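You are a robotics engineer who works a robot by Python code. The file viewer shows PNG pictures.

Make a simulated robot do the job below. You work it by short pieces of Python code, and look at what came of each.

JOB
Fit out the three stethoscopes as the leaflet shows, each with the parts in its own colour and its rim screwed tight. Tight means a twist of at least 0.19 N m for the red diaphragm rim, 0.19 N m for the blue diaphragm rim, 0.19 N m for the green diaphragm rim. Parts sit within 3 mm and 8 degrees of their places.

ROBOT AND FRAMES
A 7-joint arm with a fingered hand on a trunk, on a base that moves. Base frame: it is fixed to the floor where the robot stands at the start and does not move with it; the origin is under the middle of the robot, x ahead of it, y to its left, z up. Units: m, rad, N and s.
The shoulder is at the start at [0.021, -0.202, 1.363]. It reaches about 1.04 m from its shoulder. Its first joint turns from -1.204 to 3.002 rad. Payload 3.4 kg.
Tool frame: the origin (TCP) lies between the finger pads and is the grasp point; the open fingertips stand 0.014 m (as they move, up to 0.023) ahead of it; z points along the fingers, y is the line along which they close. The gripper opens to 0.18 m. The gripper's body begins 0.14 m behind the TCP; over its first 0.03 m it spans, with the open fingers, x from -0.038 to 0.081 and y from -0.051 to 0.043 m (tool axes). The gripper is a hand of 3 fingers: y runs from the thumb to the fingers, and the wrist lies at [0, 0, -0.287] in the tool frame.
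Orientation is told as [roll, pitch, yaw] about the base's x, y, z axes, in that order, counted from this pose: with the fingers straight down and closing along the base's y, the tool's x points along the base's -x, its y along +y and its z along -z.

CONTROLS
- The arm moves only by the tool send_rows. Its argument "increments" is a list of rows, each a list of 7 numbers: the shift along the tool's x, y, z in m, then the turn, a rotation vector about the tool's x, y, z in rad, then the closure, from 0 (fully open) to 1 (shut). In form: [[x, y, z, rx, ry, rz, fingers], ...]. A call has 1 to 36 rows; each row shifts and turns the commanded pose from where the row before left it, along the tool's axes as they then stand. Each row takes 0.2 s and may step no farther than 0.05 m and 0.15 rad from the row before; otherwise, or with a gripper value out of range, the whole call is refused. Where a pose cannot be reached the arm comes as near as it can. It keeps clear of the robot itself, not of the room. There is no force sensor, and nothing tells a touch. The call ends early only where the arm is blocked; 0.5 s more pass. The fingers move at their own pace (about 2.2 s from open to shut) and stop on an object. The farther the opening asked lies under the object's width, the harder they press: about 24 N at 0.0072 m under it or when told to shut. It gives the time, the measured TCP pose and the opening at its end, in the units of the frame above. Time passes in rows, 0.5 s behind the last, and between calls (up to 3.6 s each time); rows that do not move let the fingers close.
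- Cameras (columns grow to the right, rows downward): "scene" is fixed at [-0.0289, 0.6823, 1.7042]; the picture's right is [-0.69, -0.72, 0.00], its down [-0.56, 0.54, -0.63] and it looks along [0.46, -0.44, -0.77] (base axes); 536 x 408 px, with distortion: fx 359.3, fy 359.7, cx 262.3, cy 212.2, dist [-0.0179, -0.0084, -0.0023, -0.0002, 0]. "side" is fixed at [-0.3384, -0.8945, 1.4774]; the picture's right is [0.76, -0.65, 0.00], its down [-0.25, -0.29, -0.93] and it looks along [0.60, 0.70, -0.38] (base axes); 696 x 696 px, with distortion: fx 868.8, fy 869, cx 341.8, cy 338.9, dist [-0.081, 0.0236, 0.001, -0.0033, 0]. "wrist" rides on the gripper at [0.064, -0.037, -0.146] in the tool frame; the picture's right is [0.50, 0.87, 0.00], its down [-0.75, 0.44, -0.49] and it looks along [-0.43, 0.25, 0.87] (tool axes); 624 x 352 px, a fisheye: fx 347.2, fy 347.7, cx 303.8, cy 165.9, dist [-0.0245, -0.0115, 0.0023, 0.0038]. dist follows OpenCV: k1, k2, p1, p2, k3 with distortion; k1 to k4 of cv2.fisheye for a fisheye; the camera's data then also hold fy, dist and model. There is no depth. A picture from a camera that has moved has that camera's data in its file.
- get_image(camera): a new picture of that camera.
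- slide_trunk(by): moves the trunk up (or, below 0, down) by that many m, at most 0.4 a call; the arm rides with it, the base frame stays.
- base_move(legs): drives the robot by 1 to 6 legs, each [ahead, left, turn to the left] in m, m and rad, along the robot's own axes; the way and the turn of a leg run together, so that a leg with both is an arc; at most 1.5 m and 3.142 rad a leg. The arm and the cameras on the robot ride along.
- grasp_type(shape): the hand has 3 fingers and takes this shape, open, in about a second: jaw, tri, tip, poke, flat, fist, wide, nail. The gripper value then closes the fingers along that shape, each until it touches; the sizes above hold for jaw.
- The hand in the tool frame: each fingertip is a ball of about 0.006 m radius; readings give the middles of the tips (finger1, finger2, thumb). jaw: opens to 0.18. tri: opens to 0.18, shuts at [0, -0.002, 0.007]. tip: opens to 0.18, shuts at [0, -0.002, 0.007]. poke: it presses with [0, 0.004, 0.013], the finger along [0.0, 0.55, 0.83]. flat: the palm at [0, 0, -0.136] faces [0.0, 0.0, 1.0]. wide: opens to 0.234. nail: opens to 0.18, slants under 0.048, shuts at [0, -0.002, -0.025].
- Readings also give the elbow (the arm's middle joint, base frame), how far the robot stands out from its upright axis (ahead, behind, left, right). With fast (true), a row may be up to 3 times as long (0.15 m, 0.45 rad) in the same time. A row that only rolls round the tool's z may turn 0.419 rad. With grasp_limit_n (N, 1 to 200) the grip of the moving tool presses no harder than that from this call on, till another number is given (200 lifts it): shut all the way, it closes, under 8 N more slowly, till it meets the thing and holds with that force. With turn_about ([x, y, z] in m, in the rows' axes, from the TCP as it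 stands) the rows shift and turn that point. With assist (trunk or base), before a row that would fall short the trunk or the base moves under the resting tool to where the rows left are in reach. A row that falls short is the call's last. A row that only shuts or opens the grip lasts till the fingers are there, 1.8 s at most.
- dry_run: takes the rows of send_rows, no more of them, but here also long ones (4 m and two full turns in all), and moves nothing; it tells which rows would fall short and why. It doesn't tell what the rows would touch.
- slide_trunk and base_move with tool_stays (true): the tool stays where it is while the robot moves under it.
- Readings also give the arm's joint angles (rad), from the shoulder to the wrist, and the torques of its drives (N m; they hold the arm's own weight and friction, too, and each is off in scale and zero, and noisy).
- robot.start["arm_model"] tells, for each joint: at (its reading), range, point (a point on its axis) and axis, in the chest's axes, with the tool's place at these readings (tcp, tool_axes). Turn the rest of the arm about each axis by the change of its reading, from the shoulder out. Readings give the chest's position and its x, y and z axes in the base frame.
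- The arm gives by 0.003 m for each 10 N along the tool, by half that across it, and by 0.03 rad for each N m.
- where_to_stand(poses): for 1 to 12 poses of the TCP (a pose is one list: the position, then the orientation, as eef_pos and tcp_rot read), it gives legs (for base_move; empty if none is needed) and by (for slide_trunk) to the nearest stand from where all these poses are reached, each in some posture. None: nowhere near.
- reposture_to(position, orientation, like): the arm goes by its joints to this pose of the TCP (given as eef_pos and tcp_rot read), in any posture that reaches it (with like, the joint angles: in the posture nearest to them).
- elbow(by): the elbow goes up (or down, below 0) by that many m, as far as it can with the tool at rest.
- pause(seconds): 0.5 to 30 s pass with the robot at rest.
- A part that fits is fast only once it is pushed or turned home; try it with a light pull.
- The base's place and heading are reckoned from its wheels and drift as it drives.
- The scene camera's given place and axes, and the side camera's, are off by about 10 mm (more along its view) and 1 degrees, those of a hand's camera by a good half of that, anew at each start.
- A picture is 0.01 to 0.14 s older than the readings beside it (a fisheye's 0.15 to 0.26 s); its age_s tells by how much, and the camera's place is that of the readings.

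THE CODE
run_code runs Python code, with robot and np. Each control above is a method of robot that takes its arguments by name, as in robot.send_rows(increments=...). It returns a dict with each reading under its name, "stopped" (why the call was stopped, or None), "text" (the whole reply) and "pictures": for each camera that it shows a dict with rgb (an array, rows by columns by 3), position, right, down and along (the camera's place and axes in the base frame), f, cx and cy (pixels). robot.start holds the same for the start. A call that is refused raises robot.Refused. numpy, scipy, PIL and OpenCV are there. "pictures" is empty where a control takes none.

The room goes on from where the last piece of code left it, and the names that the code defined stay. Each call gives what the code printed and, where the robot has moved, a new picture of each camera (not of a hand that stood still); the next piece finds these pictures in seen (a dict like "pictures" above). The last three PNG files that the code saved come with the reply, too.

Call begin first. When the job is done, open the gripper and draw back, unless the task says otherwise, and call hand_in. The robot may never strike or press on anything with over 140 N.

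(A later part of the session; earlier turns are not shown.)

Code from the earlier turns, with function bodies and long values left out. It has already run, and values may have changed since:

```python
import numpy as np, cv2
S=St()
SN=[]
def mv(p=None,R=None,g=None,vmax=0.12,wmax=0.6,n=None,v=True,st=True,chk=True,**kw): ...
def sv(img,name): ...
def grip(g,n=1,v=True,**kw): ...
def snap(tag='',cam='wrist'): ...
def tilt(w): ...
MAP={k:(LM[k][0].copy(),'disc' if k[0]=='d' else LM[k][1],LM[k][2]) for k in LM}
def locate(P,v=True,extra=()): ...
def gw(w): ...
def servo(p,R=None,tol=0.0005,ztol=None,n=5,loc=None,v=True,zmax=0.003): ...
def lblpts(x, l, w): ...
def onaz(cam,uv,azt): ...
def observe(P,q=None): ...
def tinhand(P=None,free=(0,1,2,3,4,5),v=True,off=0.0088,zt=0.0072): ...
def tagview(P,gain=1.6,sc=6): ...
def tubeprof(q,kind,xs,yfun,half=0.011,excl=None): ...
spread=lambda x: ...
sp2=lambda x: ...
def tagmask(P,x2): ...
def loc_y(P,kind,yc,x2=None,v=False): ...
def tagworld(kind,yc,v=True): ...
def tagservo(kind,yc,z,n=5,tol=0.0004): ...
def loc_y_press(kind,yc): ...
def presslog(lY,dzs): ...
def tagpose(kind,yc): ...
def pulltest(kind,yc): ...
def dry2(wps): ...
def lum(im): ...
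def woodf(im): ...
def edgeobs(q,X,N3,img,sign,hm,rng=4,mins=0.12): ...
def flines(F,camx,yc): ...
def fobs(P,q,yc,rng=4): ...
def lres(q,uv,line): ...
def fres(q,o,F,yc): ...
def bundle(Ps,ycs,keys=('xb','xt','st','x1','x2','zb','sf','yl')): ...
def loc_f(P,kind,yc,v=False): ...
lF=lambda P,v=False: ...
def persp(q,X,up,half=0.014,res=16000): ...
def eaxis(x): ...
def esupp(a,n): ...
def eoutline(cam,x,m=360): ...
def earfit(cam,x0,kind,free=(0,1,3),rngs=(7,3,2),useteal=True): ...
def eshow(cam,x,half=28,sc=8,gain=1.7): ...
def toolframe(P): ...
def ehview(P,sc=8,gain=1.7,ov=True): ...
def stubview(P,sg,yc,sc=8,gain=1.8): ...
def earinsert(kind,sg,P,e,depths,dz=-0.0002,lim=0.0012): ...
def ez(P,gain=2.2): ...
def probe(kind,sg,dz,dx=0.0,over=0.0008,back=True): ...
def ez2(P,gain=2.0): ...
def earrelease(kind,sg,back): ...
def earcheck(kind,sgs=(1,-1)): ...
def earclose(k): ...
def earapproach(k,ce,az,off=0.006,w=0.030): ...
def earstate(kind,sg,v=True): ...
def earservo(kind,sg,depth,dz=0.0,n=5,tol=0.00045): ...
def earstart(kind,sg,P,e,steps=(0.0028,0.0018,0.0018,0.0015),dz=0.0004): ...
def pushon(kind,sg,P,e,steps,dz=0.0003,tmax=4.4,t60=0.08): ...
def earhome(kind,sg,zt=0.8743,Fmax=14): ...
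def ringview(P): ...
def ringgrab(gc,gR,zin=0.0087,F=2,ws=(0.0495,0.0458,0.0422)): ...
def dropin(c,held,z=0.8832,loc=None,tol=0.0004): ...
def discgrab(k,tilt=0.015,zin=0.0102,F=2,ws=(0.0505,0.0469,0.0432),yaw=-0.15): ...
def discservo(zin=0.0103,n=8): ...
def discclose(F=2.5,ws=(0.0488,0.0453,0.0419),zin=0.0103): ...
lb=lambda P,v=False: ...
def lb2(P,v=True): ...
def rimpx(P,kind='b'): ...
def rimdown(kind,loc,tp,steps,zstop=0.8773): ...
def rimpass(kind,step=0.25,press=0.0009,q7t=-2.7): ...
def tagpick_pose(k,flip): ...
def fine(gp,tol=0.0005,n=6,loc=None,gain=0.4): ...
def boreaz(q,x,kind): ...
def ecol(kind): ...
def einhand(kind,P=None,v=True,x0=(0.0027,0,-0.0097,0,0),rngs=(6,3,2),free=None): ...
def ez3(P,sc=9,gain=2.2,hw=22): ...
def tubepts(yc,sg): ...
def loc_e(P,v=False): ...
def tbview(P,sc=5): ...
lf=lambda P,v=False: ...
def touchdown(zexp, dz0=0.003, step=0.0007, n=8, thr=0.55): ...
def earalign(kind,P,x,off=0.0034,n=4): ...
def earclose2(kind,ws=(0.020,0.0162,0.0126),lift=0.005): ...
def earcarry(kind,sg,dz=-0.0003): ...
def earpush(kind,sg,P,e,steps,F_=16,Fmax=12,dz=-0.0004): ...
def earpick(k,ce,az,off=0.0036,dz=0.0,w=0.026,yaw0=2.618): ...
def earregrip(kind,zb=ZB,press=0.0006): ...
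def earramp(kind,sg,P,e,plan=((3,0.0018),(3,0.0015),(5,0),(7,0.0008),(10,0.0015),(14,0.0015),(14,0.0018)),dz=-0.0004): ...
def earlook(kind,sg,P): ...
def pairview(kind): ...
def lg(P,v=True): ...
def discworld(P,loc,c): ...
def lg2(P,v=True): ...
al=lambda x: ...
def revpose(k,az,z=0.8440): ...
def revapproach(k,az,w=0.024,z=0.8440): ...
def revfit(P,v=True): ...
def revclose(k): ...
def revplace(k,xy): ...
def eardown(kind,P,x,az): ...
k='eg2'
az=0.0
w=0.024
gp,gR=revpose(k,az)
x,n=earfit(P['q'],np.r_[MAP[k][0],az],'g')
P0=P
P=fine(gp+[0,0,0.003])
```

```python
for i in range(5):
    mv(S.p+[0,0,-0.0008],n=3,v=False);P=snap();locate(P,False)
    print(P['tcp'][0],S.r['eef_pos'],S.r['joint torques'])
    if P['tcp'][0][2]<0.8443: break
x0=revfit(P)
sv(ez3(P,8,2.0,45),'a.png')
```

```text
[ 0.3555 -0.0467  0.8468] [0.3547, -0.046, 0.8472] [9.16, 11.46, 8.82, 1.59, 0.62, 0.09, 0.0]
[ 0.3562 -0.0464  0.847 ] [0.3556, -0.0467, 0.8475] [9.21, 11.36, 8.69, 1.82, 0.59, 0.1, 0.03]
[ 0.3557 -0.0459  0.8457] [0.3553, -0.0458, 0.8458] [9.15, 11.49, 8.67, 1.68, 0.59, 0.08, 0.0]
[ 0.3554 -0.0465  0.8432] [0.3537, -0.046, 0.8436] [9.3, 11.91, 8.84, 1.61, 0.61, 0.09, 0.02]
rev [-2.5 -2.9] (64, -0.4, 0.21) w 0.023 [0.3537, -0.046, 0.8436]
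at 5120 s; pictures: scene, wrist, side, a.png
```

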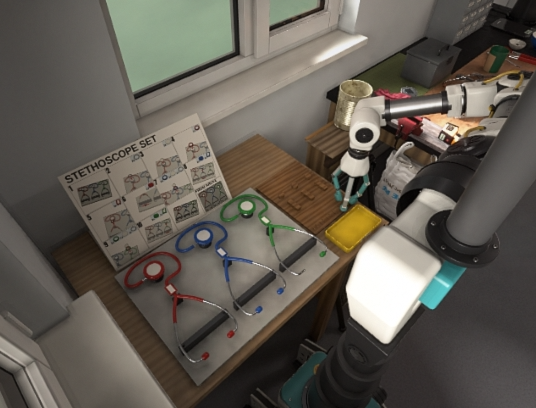

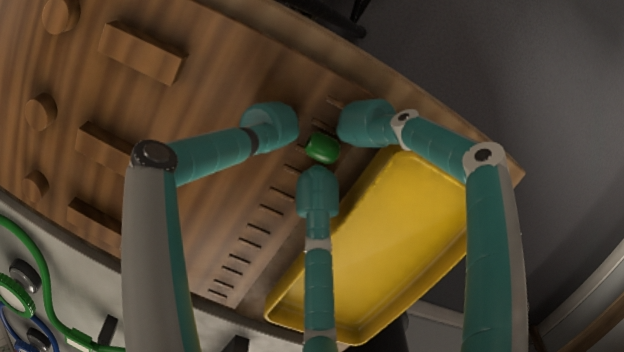

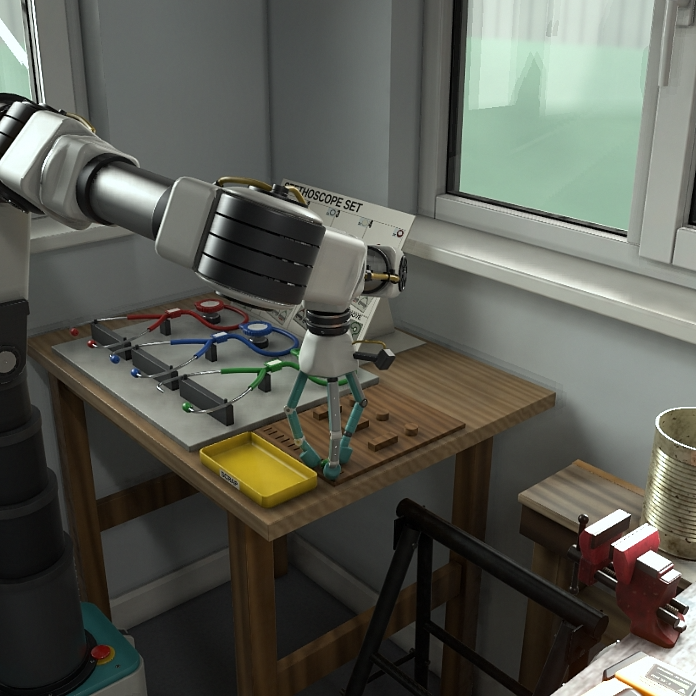

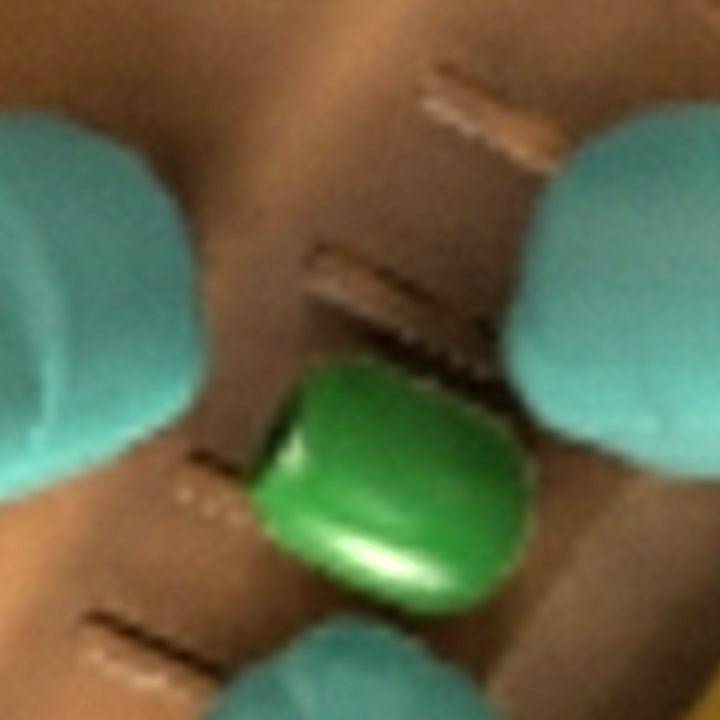

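```python
x0,x1=revclose('eg2')
print(S.r['eef_pos'],S.r['joint torques'])
```

```text
rev [-2.5 -2.9] (52, -0.51, 0.29) w 0.0195 [0.3537, -0.046, 0.8436]
rev [-2.  -3.2] (41, -0.4, 0.25) w 0.0163 [0.3537, -0.0461, 0.8436]
rev [-1.  -3.8] (45, -0.83, 0.17) w 0.0163 [0.3563, -0.0456, 0.849]
[0.3563, -0.0456, 0.849] [9.33, 11.81, 8.72, 1.64, 0.61, 0.11, 0.0]
at 5126 s; pictures: scene, wrist, side, a.png
```

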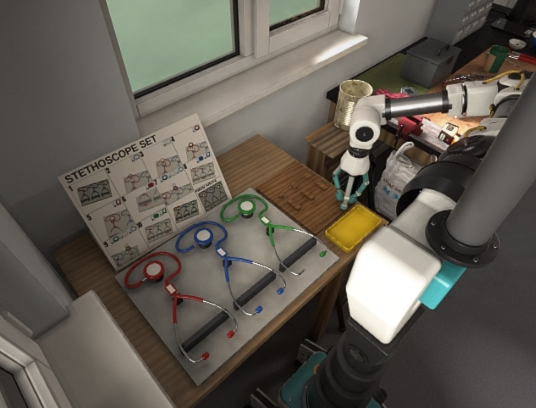

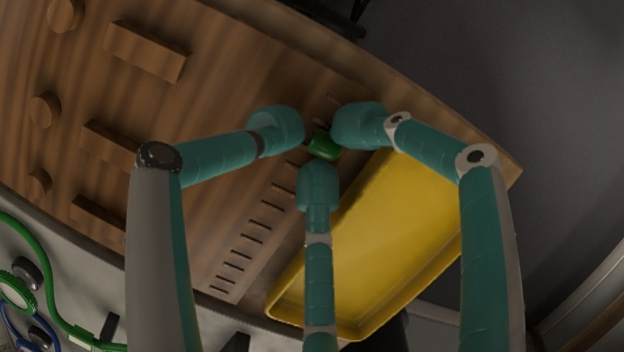

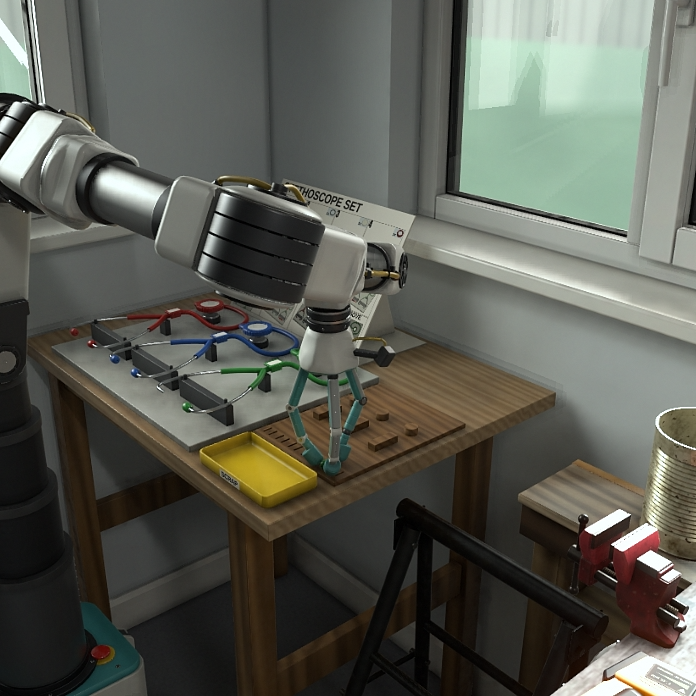

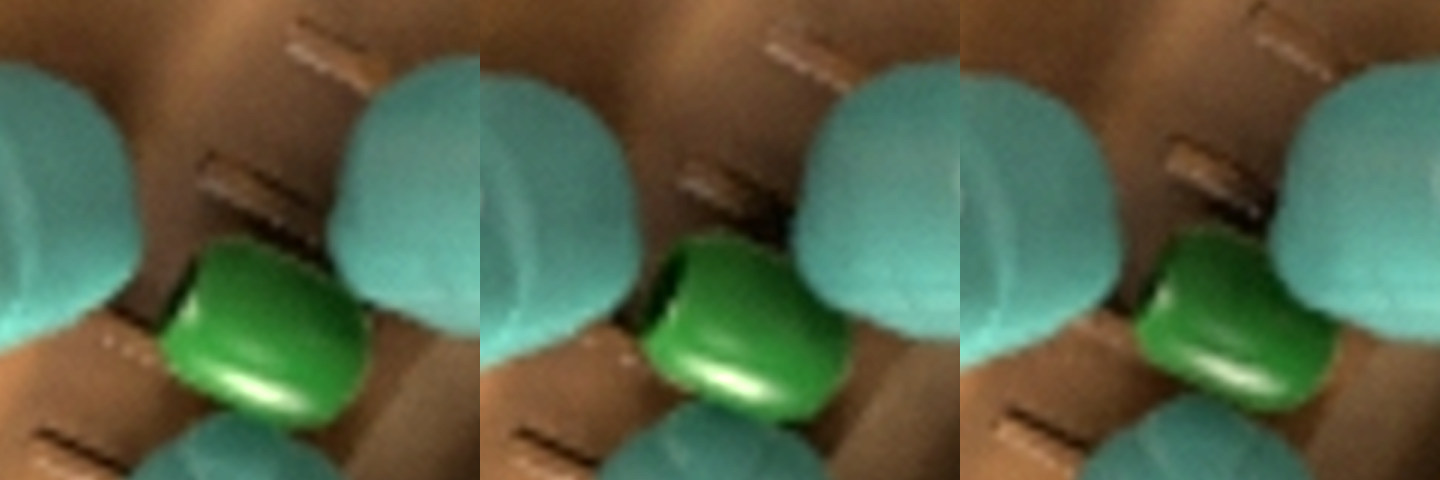

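```python
S.r=robot.pause(seconds=1.0)
P=snap();x2=revfit(P);locate(P)
cam,M=toolframe(P)
for z in (-0.0102,-0.012,-0.014,-0.0157):
    x,n=earfit(cam,[-0.0016,-0.0029,z,np.pi/3,0],'g',free=(0,1,3),rngs=(6,3,2));print(z,x,n)
print(S.r['eef_pos'],P['tcp'][0])
sv(np.hstack([ez3(p_,8,2.0,40) for p_ in (SN[-3],P)]),'a.png')
```

```text
rev [-1.  -3.8] (45, -0.82, 0.19) w 0.0163 [0.3563, -0.0457, 0.849]
-0.0102 [-0.001  -0.0038 -0.0102  1.1103  0.    ] (44, -0.76, 0.18)
-0.012 [-0.0019 -0.0039 -0.012   1.0923  0.    ] (45, -0.7, 0.2)
-0.014 [-0.0029 -0.004  -0.014   1.1099  0.    ] (44, -0.58, 0.19)
-0.0157 [-0.0037 -0.0041 -0.0157  1.0834  0.    ] (45, -0.54, 0.19)
[0.3563, -0.0457, 0.849] [ 0.3564 -0.0458  0.8492]
at 5127 s; pictures: scene, wrist, side, a.png
```

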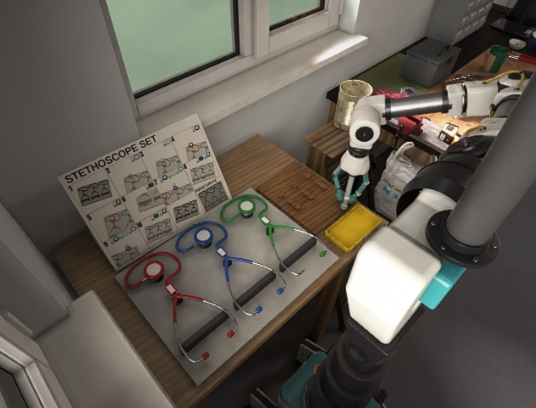

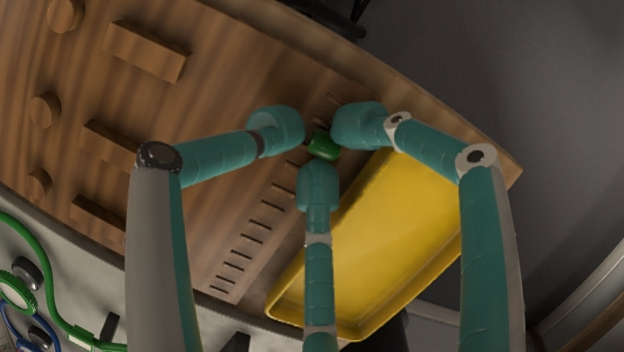

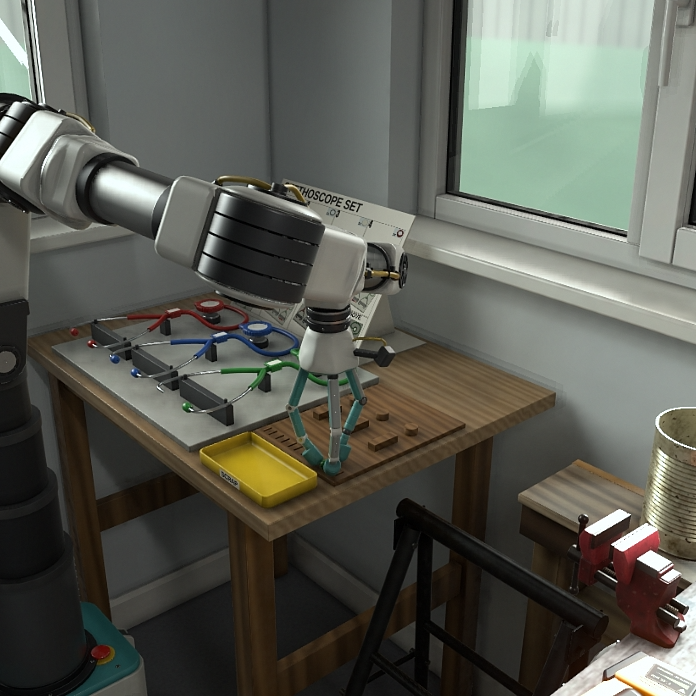

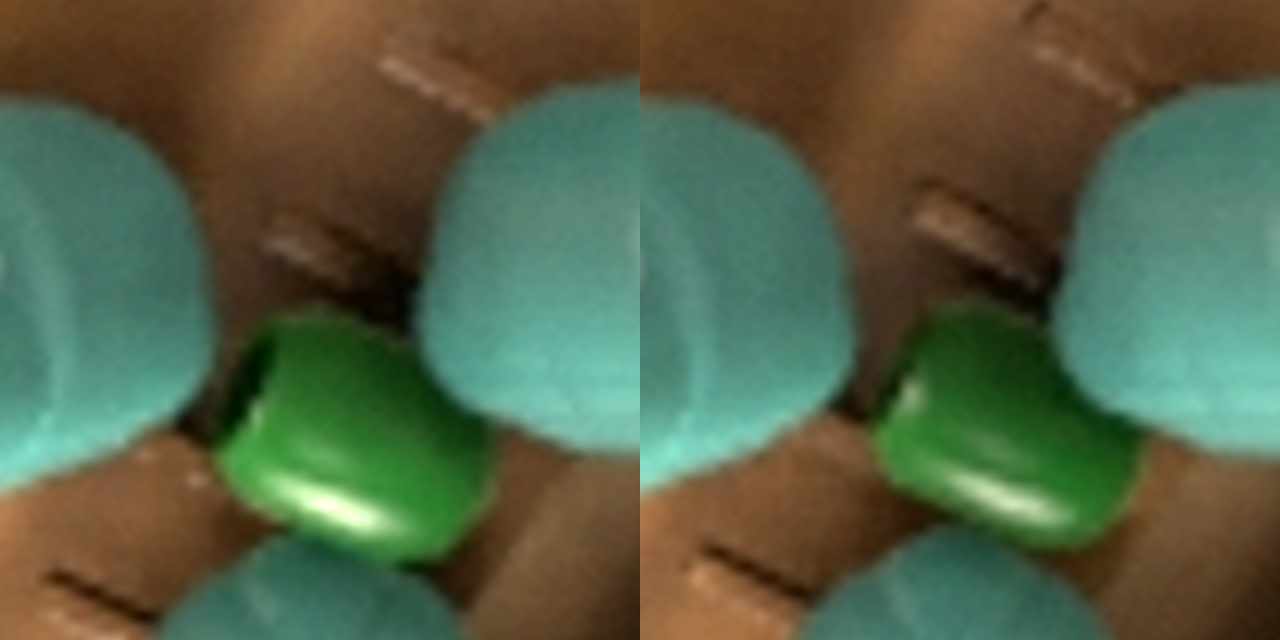

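```python
print(len(SN))
idx=[]
for i,p_ in enumerate(SN):
    l=p_.get('last')
    if l is None: continue
    ep=l['eef_pos']
    if 0.35<ep[0]<0.362 and ep[2]<0.852 and l['gripper_width']<0.0205 and ep[1]<0.13:
        idx.append(i)
for i in idx:
    p_=SN[i]
    try:
        x=revfit(p_,False)
    except Exception as ex: x=None
    print(i,p_['last']['time'] if 'time' in p_['last'] else '',p_['last']['eef_pos'],p_['last']['gripper_width'],None if x is None else np.round(x[:2]*1000,1))
print(list(SN[-1]['last'].keys()))
```

```text
1149
1095  [0.3611, 0.0321, 0.8437] 0.0147 [-1.5 -1.3]
1096  [0.3609, 0.0338, 0.8496] 0.0147 [-1.3 -1.4]
1145  [0.3537, -0.046, 0.8436] 0.0195 [-2.5 -2.9]
1146  [0.3537, -0.0461, 0.8436] 0.0163 [-2.  -3.2]
1147  [0.3563, -0.0456, 0.849] 0.0163 [-1.  -3.8]
1148  [0.3563, -0.0457, 0.849] 0.0163 [-1.  -3.8]
['stopped', 'text', 't', 'eef_pos', 'tcp_rot', 'gripper_width', 'shape', 'fingertips', 'joint angles', 'joint torques', 'elbow', 'trunk travel left (down, up)', 'robot x, y, heading', 'stands out', 'chest position', 'chest axes']
at 5127 s; pictures: none, as the robot has not moved
```

```python
for i,p_ in enumerate(SN):
    l=p_.get('last')
    if l is None: continue
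    ep=l['eef_pos']
    if 0.34<ep[0]<0.375 and ep[2]<0.852 and l['gripper_width']<0.0245 and ep[1]<0.15:
        print(i,round(l['t']),ep,l['gripper_width'],np.round(l['tcp_rot'],2), l['fingertips'])
sv(np.hstack([ez3(SN[i],6,2.0,40) for i in (1093,1094,1095,1096)]),'a.png')
```

```text
819 3704 [0.372, 0.0703, 0.843] 0.0201 [0.   0.   2.82] [[0.0139, 0.0077, 0.0075], [-0.0154, 0.0077, 0.0072], [-0.0002, -0.0166, 0.0077]]
820 3706 [0.3719, 0.0703, 0.8431] 0.0173 [0.   0.   2.82] [[0.0098, 0.0063, 0.007], [-0.0104, 0.0067, 0.0064], [0.0, -0.0141, 0.007]]
821 3709 [0.3716, 0.0706, 0.8485] 0.0174 [0.   0.   2.82] [[0.0108, 0.0065, 0.0067], [-0.0104, 0.0067, 0.0064], [0.0, -0.0141, 0.007]]
1094 4854 [0.3611, 0.0321, 0.8437] 0.0205 [ 0.   -0.    1.54] [[0.0134, 0.0081, 0.0075], [-0.0139, 0.0075, 0.0071], [-0.0001, -0.0167, 0.0068]]
1095 4856 [0.3611, 0.0321, 0.8437] 0.0147 [ 0.   -0.    1.54] [[0.0126, 0.0074, 0.009], [-0.013, 0.0077, 0.0073], [0.0, -0.0143, 0.0085]]
1096 4858 [0.3609, 0.0338, 0.8496] 0.0147 [ 0.   -0.    1.54] [[0.0126, 0.0074, 0.009], [-0.0122, 0.0085, 0.0065], [0.0, -0.0143, 0.0085]]
1134 5091 [0.3552, -0.0461, 0.8478] 0.023 [ 0.   -0.    1.57] [[0.0161, 0.01, 0.0071], [-0.0164, 0.0092, 0.0066], [0.0002, -0.0183, 0.0081]]
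1135 5095 [0.3571, -0.0445, 0.8467] 0.023 [ 0.   -0.    1.57] [[0.0161, 0.01, 0.0071], [-0.0164, 0.0092, 0.0066], [0.0002, -0.0183, 0.0081]]
1136 5098 [0.3557, -0.0459, 0.8473] 0.023 [ 0.   -0.    1.57] [[0.0161, 0.01, 0.0071], [-0.0164, 0.0092, 0.0066], [0.0002, -0.0183, 0.0081]]
1137 5100 [0.3543, -0.046, 0.8475] 0.023 [ 0.   -0.    1.57] [[0.0161, 0.01, 0.0071], [-0.0164, 0.0092, 0.0066], [0.0002, -0.0183, 0.0081]]
1138 5102 [0.3555, -0.0461, 0.8468] 0.023 [ 0.   -0.    1.57] [[0.0161, 0.01, 0.0071], [-0.0164, 0.0092, 0.0066], [0.0002, -0.0183, 0.0081]]
1139 5105 [0.3555, -0.0461, 0.8468] 0.023 [ 0.   -0.    1.57] [[0.0161, 0.01, 0.0071], [-0.0164, 0.0092, 0.0066], [0.0002, -0.0183, 0.0081]]
1140 5108 [0.3547, -0.046, 0.8472] 0.023 [ 0.   -0.    1.57] [[0.0161, 0.01, 0.0071], [-0.0164, 0.0092, 0.0066], [0.0002, -0.0183, 0.0081]]
1141 5110 [0.3547, -0.046, 0.8472] 0.023 [ 0.   -0.    1.57] [[0.0161, 0.01, 0.0071], [-0.0164, 0.0092, 0.0066], [0.0002, -0.0183, 0.0081]]
1142 5114 [0.3556, -0.0467, 0.8475] 0.023 [ 0.   -0.    1.57] [[0.0161, 0.01, 0.0071], [-0.0164, 0.0092, 0.0066], [0.0002, -0.0183, 0.0081]]
1143 5117 [0.3553, -0.0458, 0.8458] 0.023 [ 0.   -0.    1.57] [[0.0161, 0.01, 0.0071], [-0.0164, 0.0092, 0.0066], [0.0002, -0.0183, 0.0081]]
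1144 5120 [0.3537, -0.046, 0.8436] 0.023 [ 0.   -0.    1.57] [[0.0161, 0.01, 0.0071], [-0.0164, 0.0092, 0.0066], [0.0002, -0.0183, 0.0081]]
1145 5121 [0.3537, -0.046, 0.8436] 0.0195 [ 0.   -0.    1.57] [[0.0143, 0.0083, 0.007], [-0.0133, 0.0079, 0.0067], [0.0003, -0.0166, 0.0079]]
1146 5122 [0.3537, -0.0461, 0.8436] 0.0163 [ 0.   -0.    1.57] [[0.013, 0.0077, 0.0071], [-0.0134, 0.0071, 0.0075], [0.0002, -0.0147, 0.0073]]
1147 5126 [0.3563, -0.0456, 0.849] 0.0163 [ 0.   -0.    1.57] [[0.013, 0.0077, 0.0071], [-0.0134, 0.0071, 0.0075], [0.0002, -0.0147, 0.0073]]
1148 5127 [0.3563, -0.0457, 0.849] 0.0163 [ 0.   -0.    1.57] [[0.013, 0.0077, 0.0071], [-0.0134, 0.0071, 0.0075], [0.0002, -0.0147, 0.0073]]
at 5127 s; pictures: a.png
```

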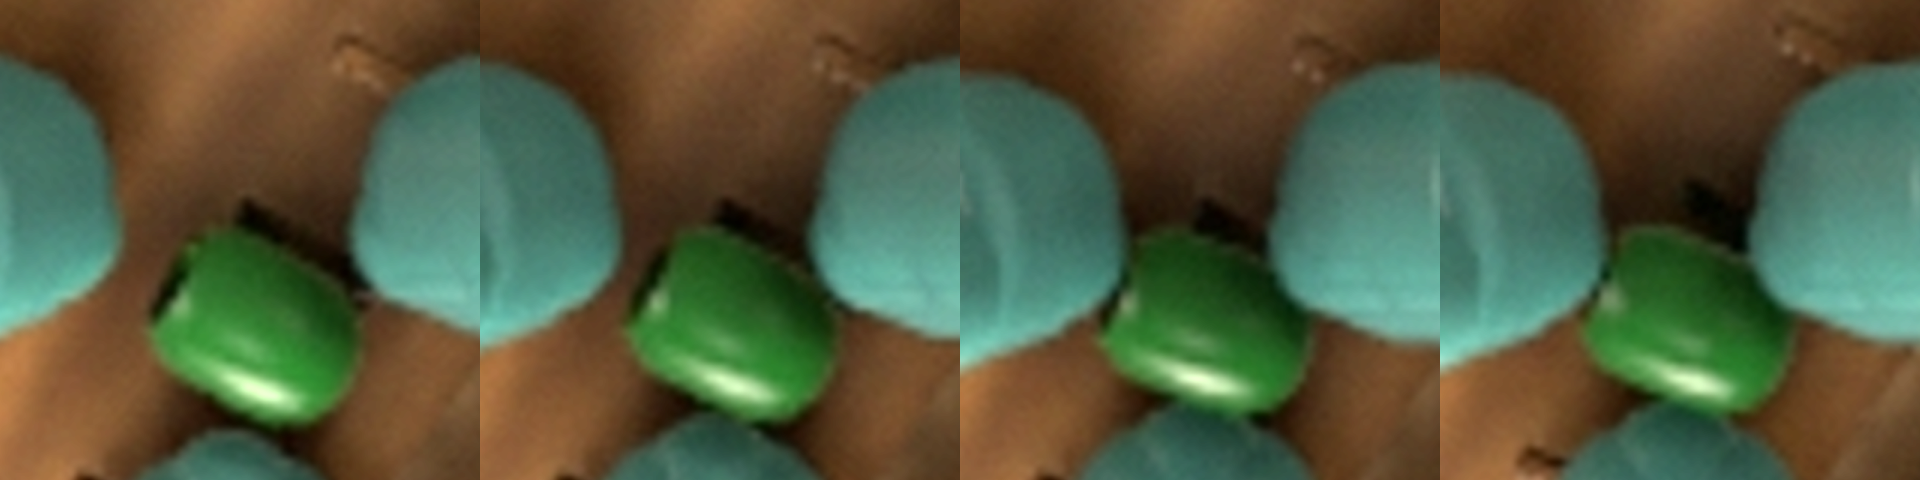

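```python
def revfit2(P):
    cam,M=toolframe(P);z=0.8333-P['last']['eef_pos'][2]
    x,n=earfit(cam,[-0.0016,-0.0029,z,np.pi/3,0],'g',free=(0,1),rngs=(8,5,3,2))
    u=np.array([0.5,0.866]);v=np.array([-0.866,0.5])
    print('along %.1f lat %.1f'%(x[:2]@u*1000,x[:2]@v*1000),n,P['last']['eef_pos'],P['last']['joint torques'][1:4]);return x,M
grip(gw(0.025),2,v=False,grasp_limit_n=2)
want=np.array([-0.0017,-0.0017])
LL=[]
P=snap();x,M=revfit2(P);LL.append(P)
for i in range(4):
    d=S.R@M.T@np.r_[x[:2]-want,0]
    print('d',d*1000)
    if np.linalg.norm(d)<0.0006: break
    mv(S.p+d*0.6,n=3,v=False);P=snap();x,M=revfit2(P);LL.append(P)
sv(np.hstack([ez3(p_,5,2.0,40) for p_ in LL]),'a.png')
```

```text
along -5.4 lat 1.2 (64, -0.45, 0.27) [0.3563, -0.0457, 0.849] [11.59, 8.58, 1.7]
d [-3.0701  0.5797 -0.    ]
along -3.3 lat 1.4 (64, -0.39, 0.18) [0.3527, -0.046, 0.8499] [11.37, 8.83, 1.46]
d [-0.9454  0.8141  0.    ]
along -3.3 lat 1.4 (64, -0.4, 0.19) [0.3527, -0.046, 0.8499] [11.26, 8.84, 1.72]
d [-0.9297  0.8143  0.    ]
along -2.3 lat 0.4 (64, -0.42, 0.19) [0.3528, -0.0456, 0.8491] [11.31, 8.85, 1.37]
d [ 0.015  -0.2333 -0.    ]
at 5141 s; pictures: scene, wrist, side, a.png
```

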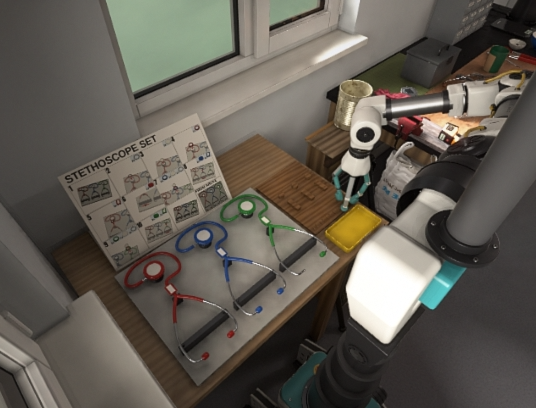

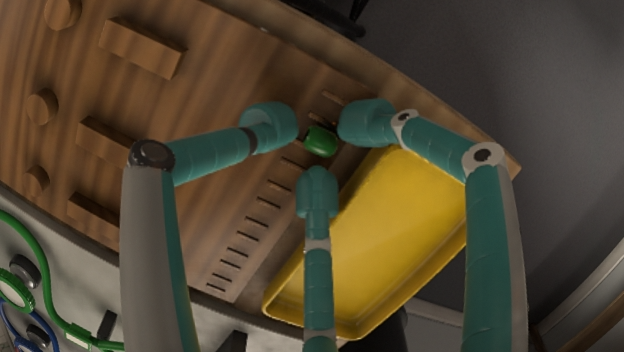

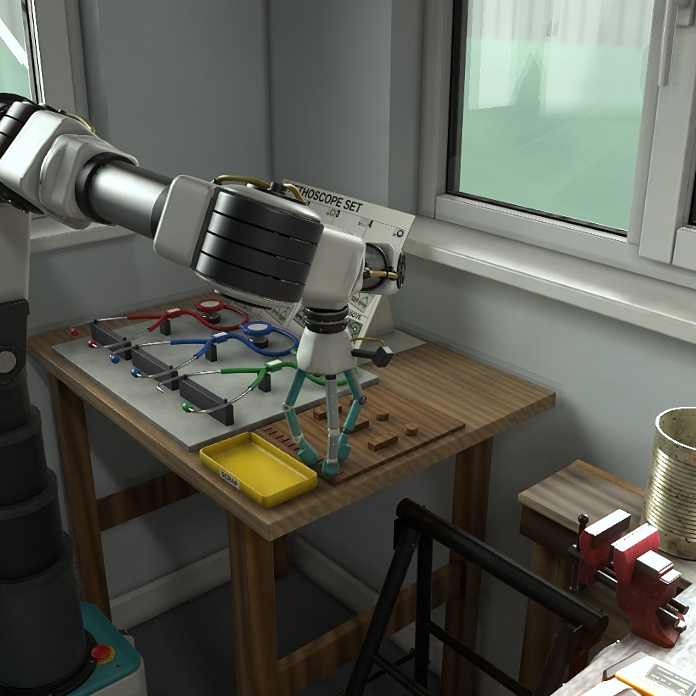

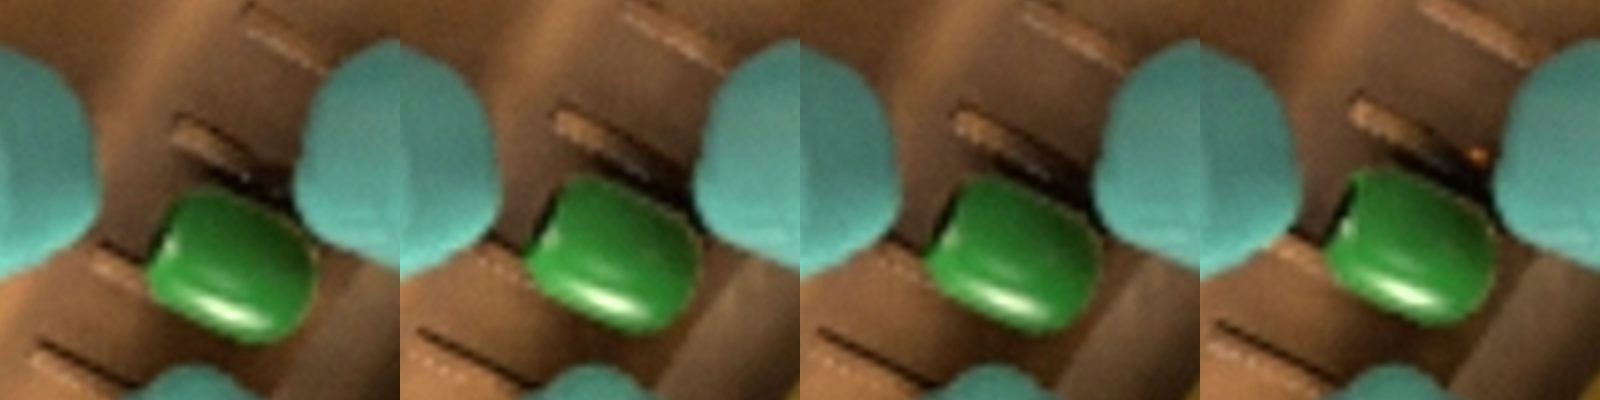

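```python
LL=[]
for i in range(9):
    z=S.r['eef_pos'][2]
    d=S.R@M.T@np.r_[x[:2]-want,0]
    if z<0.8442 and np.linalg.norm(d)<0.0009: break
    dz=-min(0.002,max(z-0.8436,0)*0.6)
    mv(S.p+d*0.4*(np.linalg.norm(d)>0.0005)+[0,0,dz],n=3,v=False);P=snap();x,M=revfit2(P);LL.append(P)
print(S.p)
sv(np.hstack([ez3(p_,5,2.0,40) for p_ in LL[-4:]]),'a.png')
```

```text
along -2.1 lat 0.4 (64, -0.43, 0.22) [0.352, -0.0457, 0.8462] [11.7, 8.94, 1.67]
along -2.2 lat -0.3 (64, -0.47, 0.27) [0.3522, -0.0443, 0.8463] [11.4, 8.78, 1.66]
along -1.8 lat -0.6 (64, -0.4, 0.23) [0.353, -0.0455, 0.8435] [11.96, 8.8, 1.47]
along -2.0 lat 0.0 (64, -0.33, 0.31) [0.3534, -0.0462, 0.8426] [11.56, 8.73, 1.77]
[ 0.3528 -0.0457  0.8448]
at 5157 s; pictures: scene, wrist, side, a.png
```

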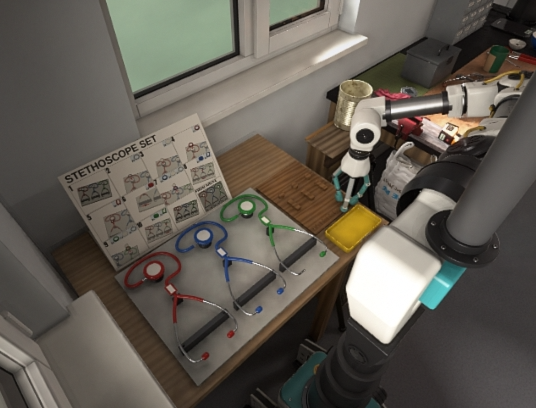

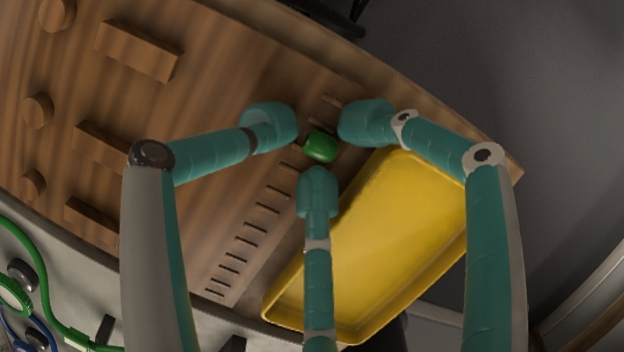

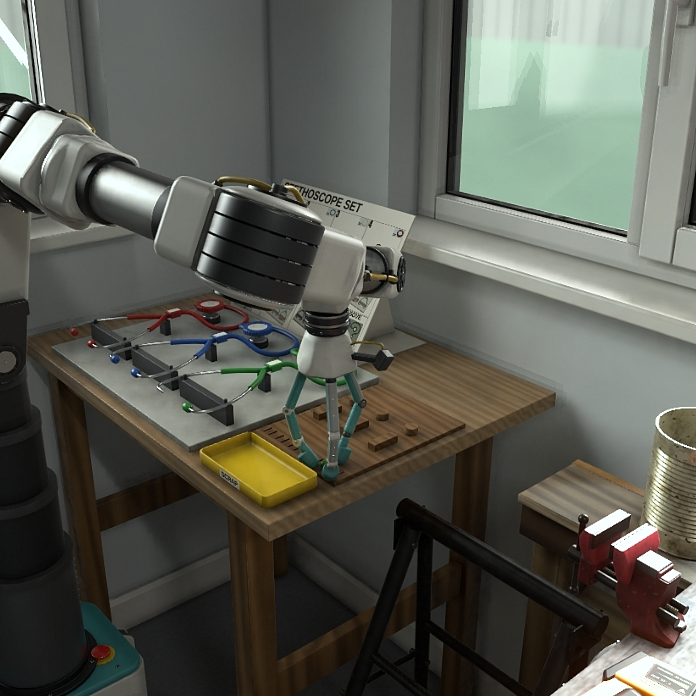

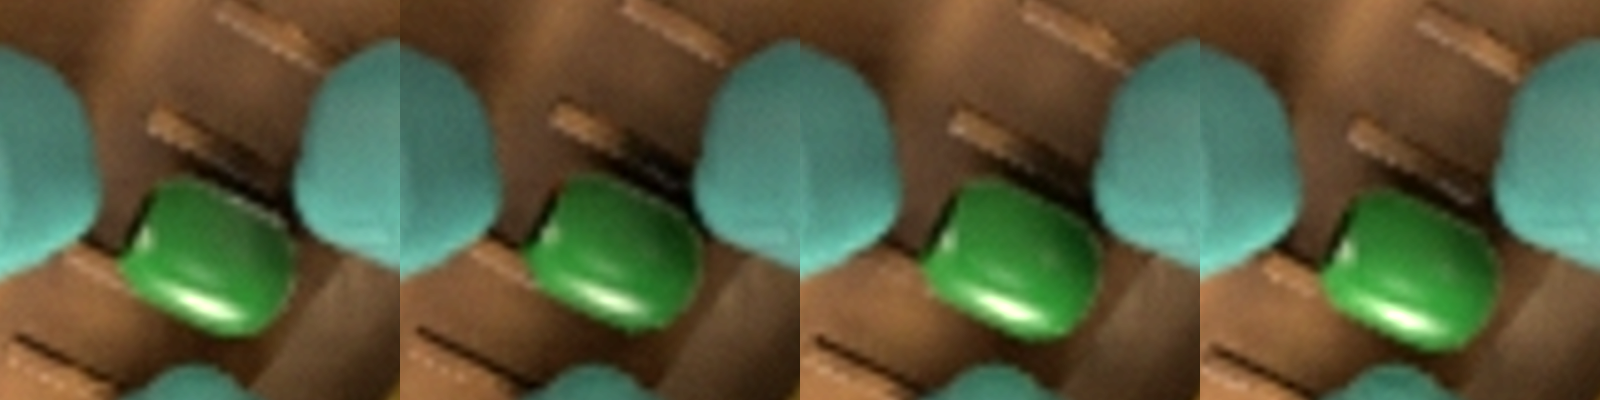

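```python
LL=[]
for w in (0.020,0.0160):
    grip(gw(w),2,v=False,grasp_limit_n=2);P=snap();x0=revfit(P);LL.append(P);print(S.r['fingertips'])
mv(S.p+[0,0,0.0055],vmax=0.01,v=False);P=snap();x1=revfit(P);LL.append(P)
sv(np.hstack([ez3(p_,6,2.0,40) for p_ in LL]),'a.png')
```

```text
rev [-1.2 -1.3] (58, -0.33, 0.27) w 0.0204 [0.3534, -0.0462, 0.8426]
[[0.0148, 0.0085, 0.0068], [-0.0145, 0.008, 0.0068], [-0.0001, -0.0156, 0.0072]]
rev [-1.1 -0.6] (29, -0.05, 0.2) w 0.0165 [0.3534, -0.0462, 0.8427]
[[0.0125, 0.007, 0.0067], [-0.0125, 0.0066, 0.0071], [0.0, -0.0128, 0.0073]]
rev [-1.  -0.5] (27, -0.18, 0.21) w 0.0138 [0.3534, -0.0463, 0.8493]
at 5163 s; pictures: scene, wrist, side, a.png
```

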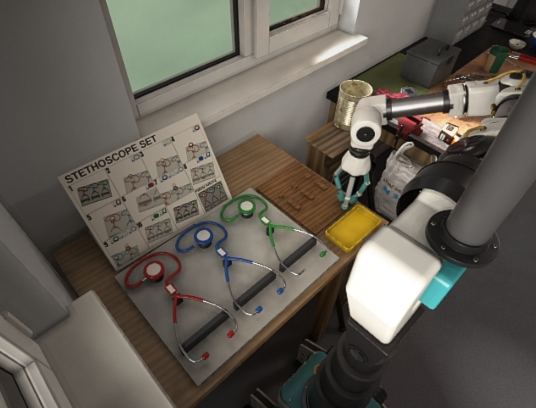

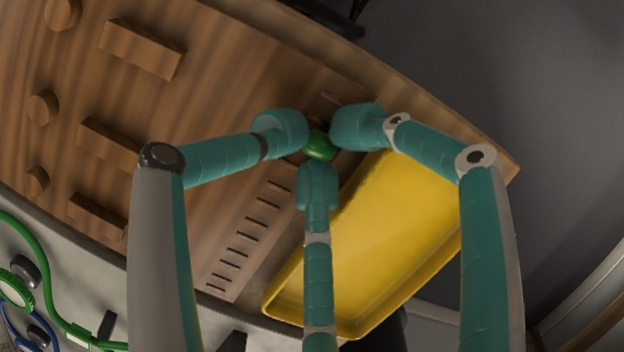

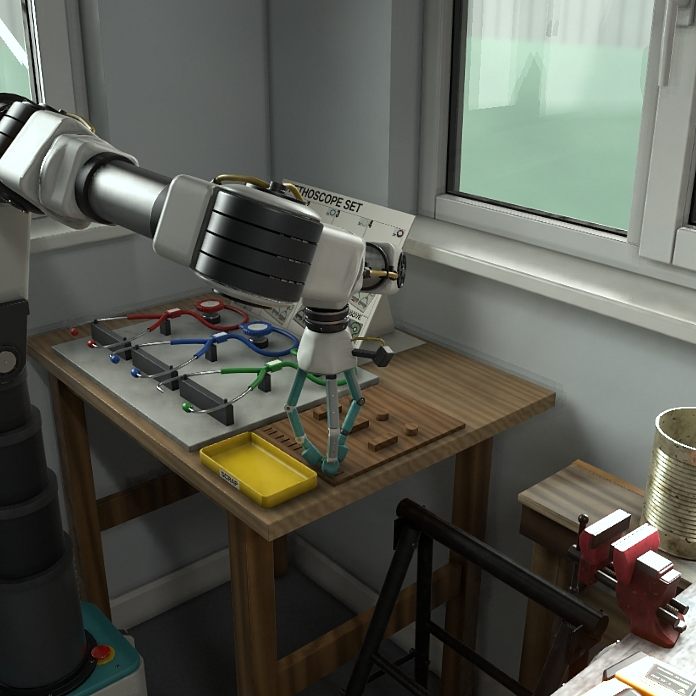

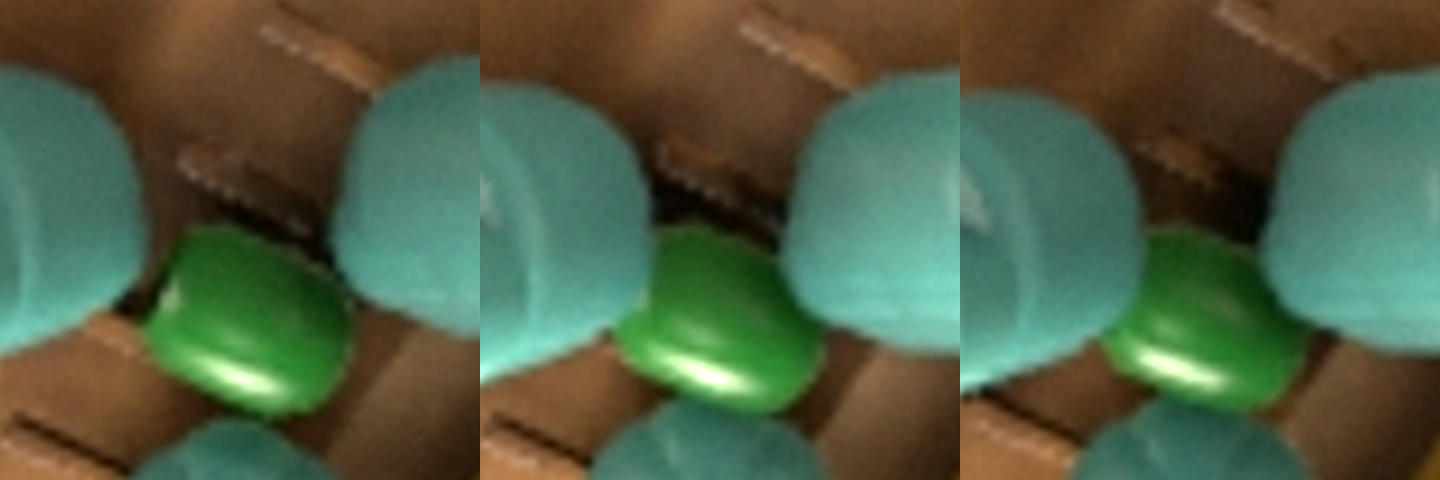

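```python
P,x,az=revplace('eg2',[0.403,-0.015])
```

```text
rev [ 3.6 -1.6] (37, -0.28, 0.23) w 0.0153 [0.4027, -0.0146, 0.8504]
  cz 0.8445 ez 0.8434 [ 0.07  0.18  0.21 -0.06  0.01  0.05  0.  ]
  cz 0.8438 ez 0.8431 [-0.09  0.15 -0.17  0.09  0.01 -0.05  0.  ]
  cz 0.8431 ez 0.844 [-1.   -0.02 -0.94 -0.09  0.09  0.11  0.  ]
tip [ 0.4032 -0.0152  0.8333 -0.0447  0.    ] (64, -0.35, 0.11) bore az -0.02860292913563682
at 5200 s; pictures: scene, wrist, side, a.png
```

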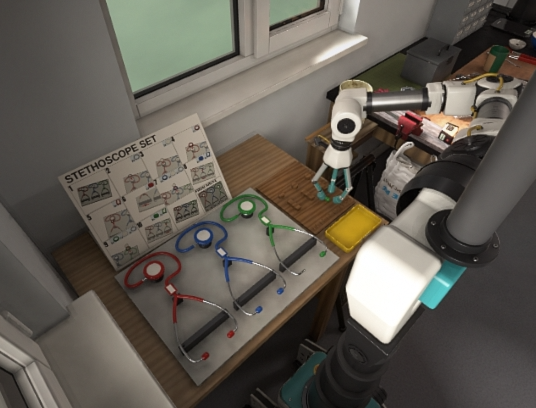

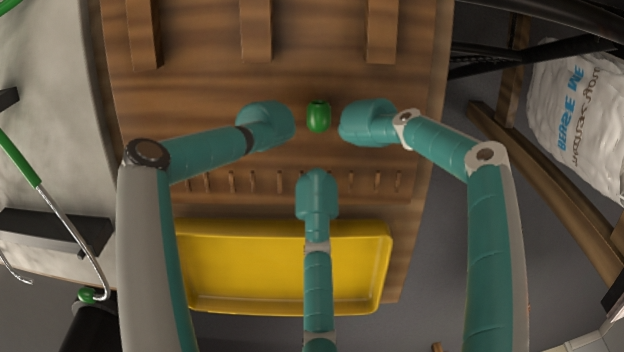

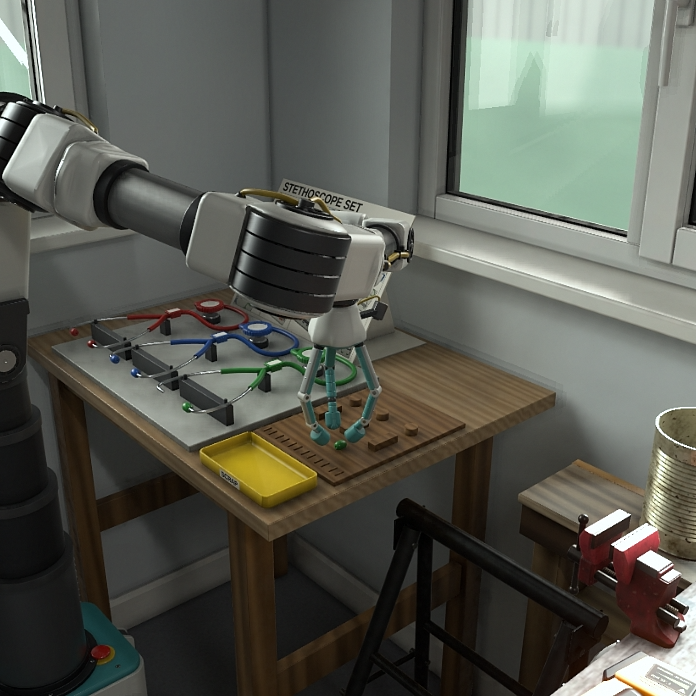

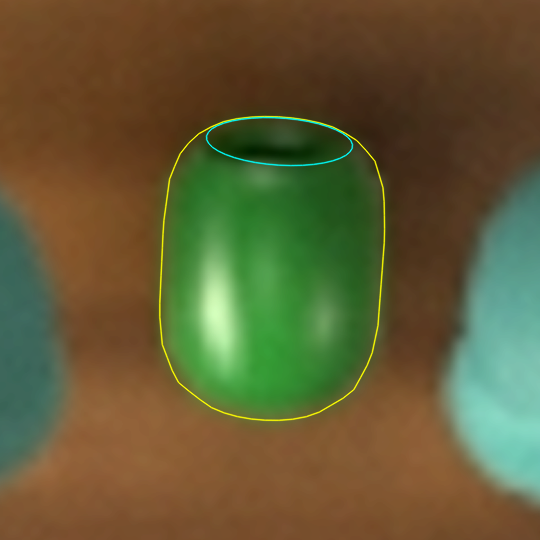

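```python
LL,x=eardown('g',P,x,az)
sv(np.hstack([ez3(p_,5,2.0,40) for p_ in LL]),'a.png')
```

```text
ear in hand (array([  2.93,   0.64, -11.  ]), -0.019) (64, -0.15, 0.07) w 0.0297 [19.6 19.9 20.3]
[0.401, -0.0161, 0.8442]
ear in hand (array([  4.49,  -0.28, -11.  ]), -0.046) (64, -0.21, 0.08) w 0.0297 [19.6 19.9 20.3]
ear in hand (array([  3.06,  -0.36, -11.  ]), -0.045) (64, -0.15, 0.09) w 0.0297 [19.6 19.9 20.3]
  cz 0.8443 ez 0.8436 [-0.02 -0.18 -0.23  0.05 -0.02  0.02  0.02]
  cz 0.8435 ez 0.843 [ 0.18  0.   -0.21  0.15 -0.03  0.01  0.01]
  cz 0.8427 ez 0.843 [ 0.18  0.05 -0.35 -0.23 -0.01  0.05  0.03]
  cz 0.8419 ez 0.8426 [-0.78 -0.08 -0.72 -0.09 -0.08  0.03  0.01]
  cz 0.8411 ez 0.8426 [-1.57 -0.19 -1.36 -0.05  0.05  0.13  0.01]
ear in hand (array([ 3.61,  0.29, -9.  ]), 0.008) (64, 0.01, 0.1) w 0.0265 [18.4 18.2 18. ]
at 5231 s; pictures: scene, wrist, side, a.png
```

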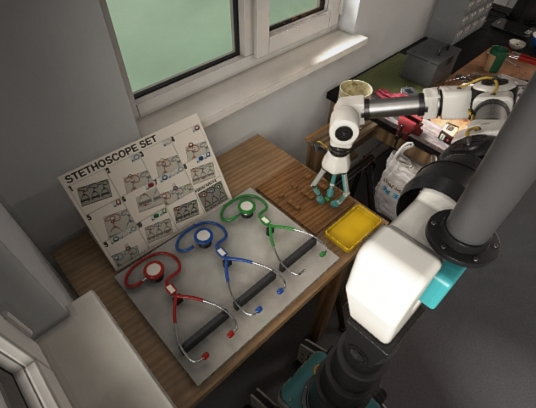

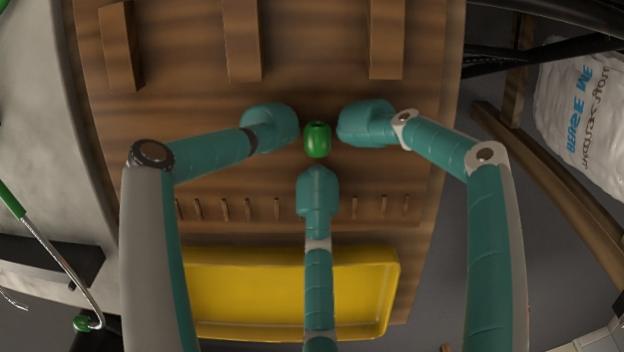

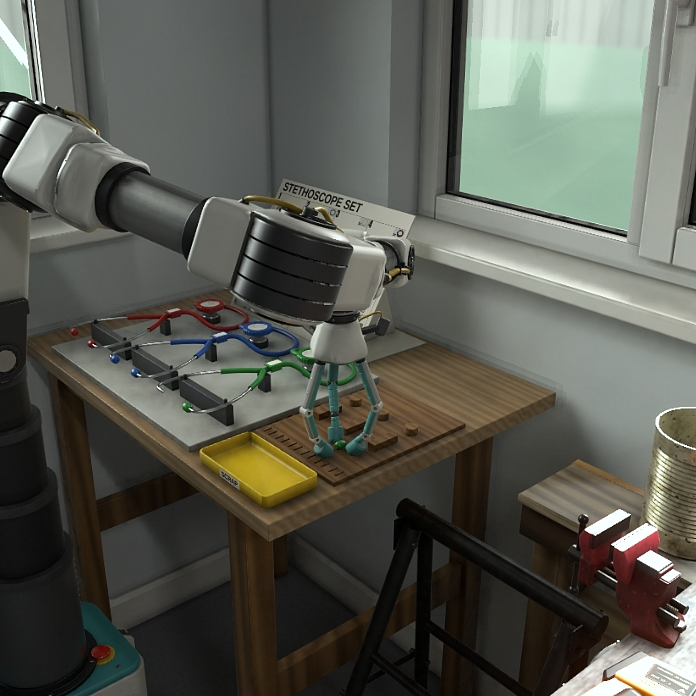

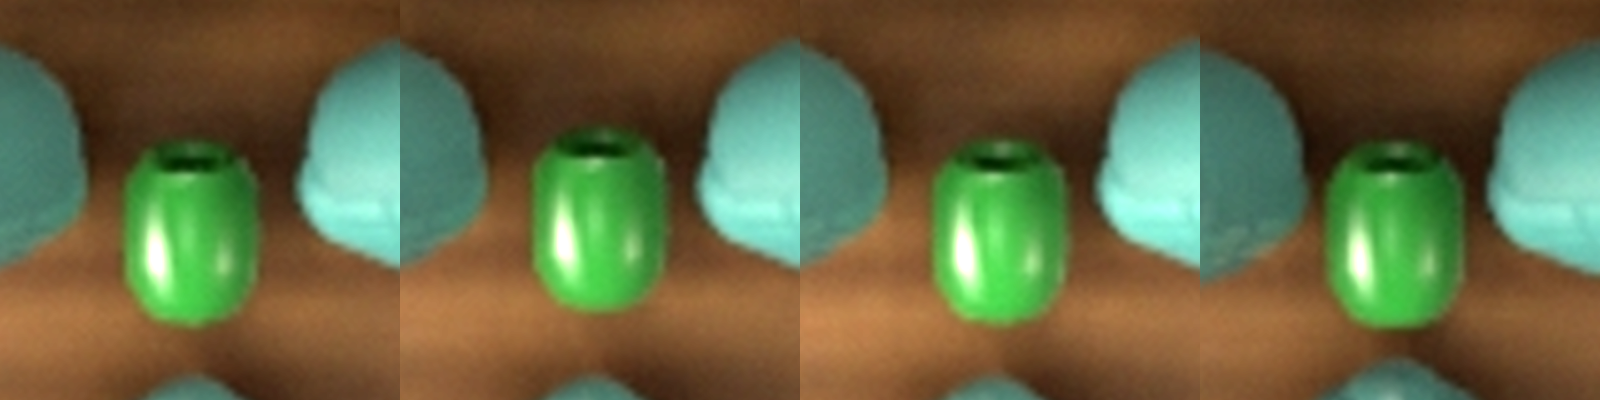

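```python
LL=earclose2('g',lift=0.008)
sv(np.hstack([ez3(p_,5,2.0,38) for p_ in LL]),'a.png')
```

```text
ear in hand (array([ 2.61,  0.54, -9.7 ]), 0.0) (39, 0.08, 0.13) w 0.0184 [13.7 13.8 15. ]
ear in hand (array([ 2.35,  1.11, -9.7 ]), 0.0) (29, 0.09, 0.09) w 0.0189 [12.1 11.6 15.5]
ear in hand (array([ 2.59,  1.21, -9.7 ]), 0.0) (28, 0.11, 0.1) w 0.0189 [11.6 11.6 15.5]
ear in hand (array([ 3.09,  0.97, -9.7 ]), 0.0) (27, 0.08, 0.08) w 0.0159 [13.2 11.5 14.1]
ear in hand (array([ 2.84,  0.69, -9.7 ]), 0.0) (27, 0.07, 0.08) w 0.0158 [13.2 10.8 14.1]
at 5242 s; pictures: scene, wrist, side, a.png
```

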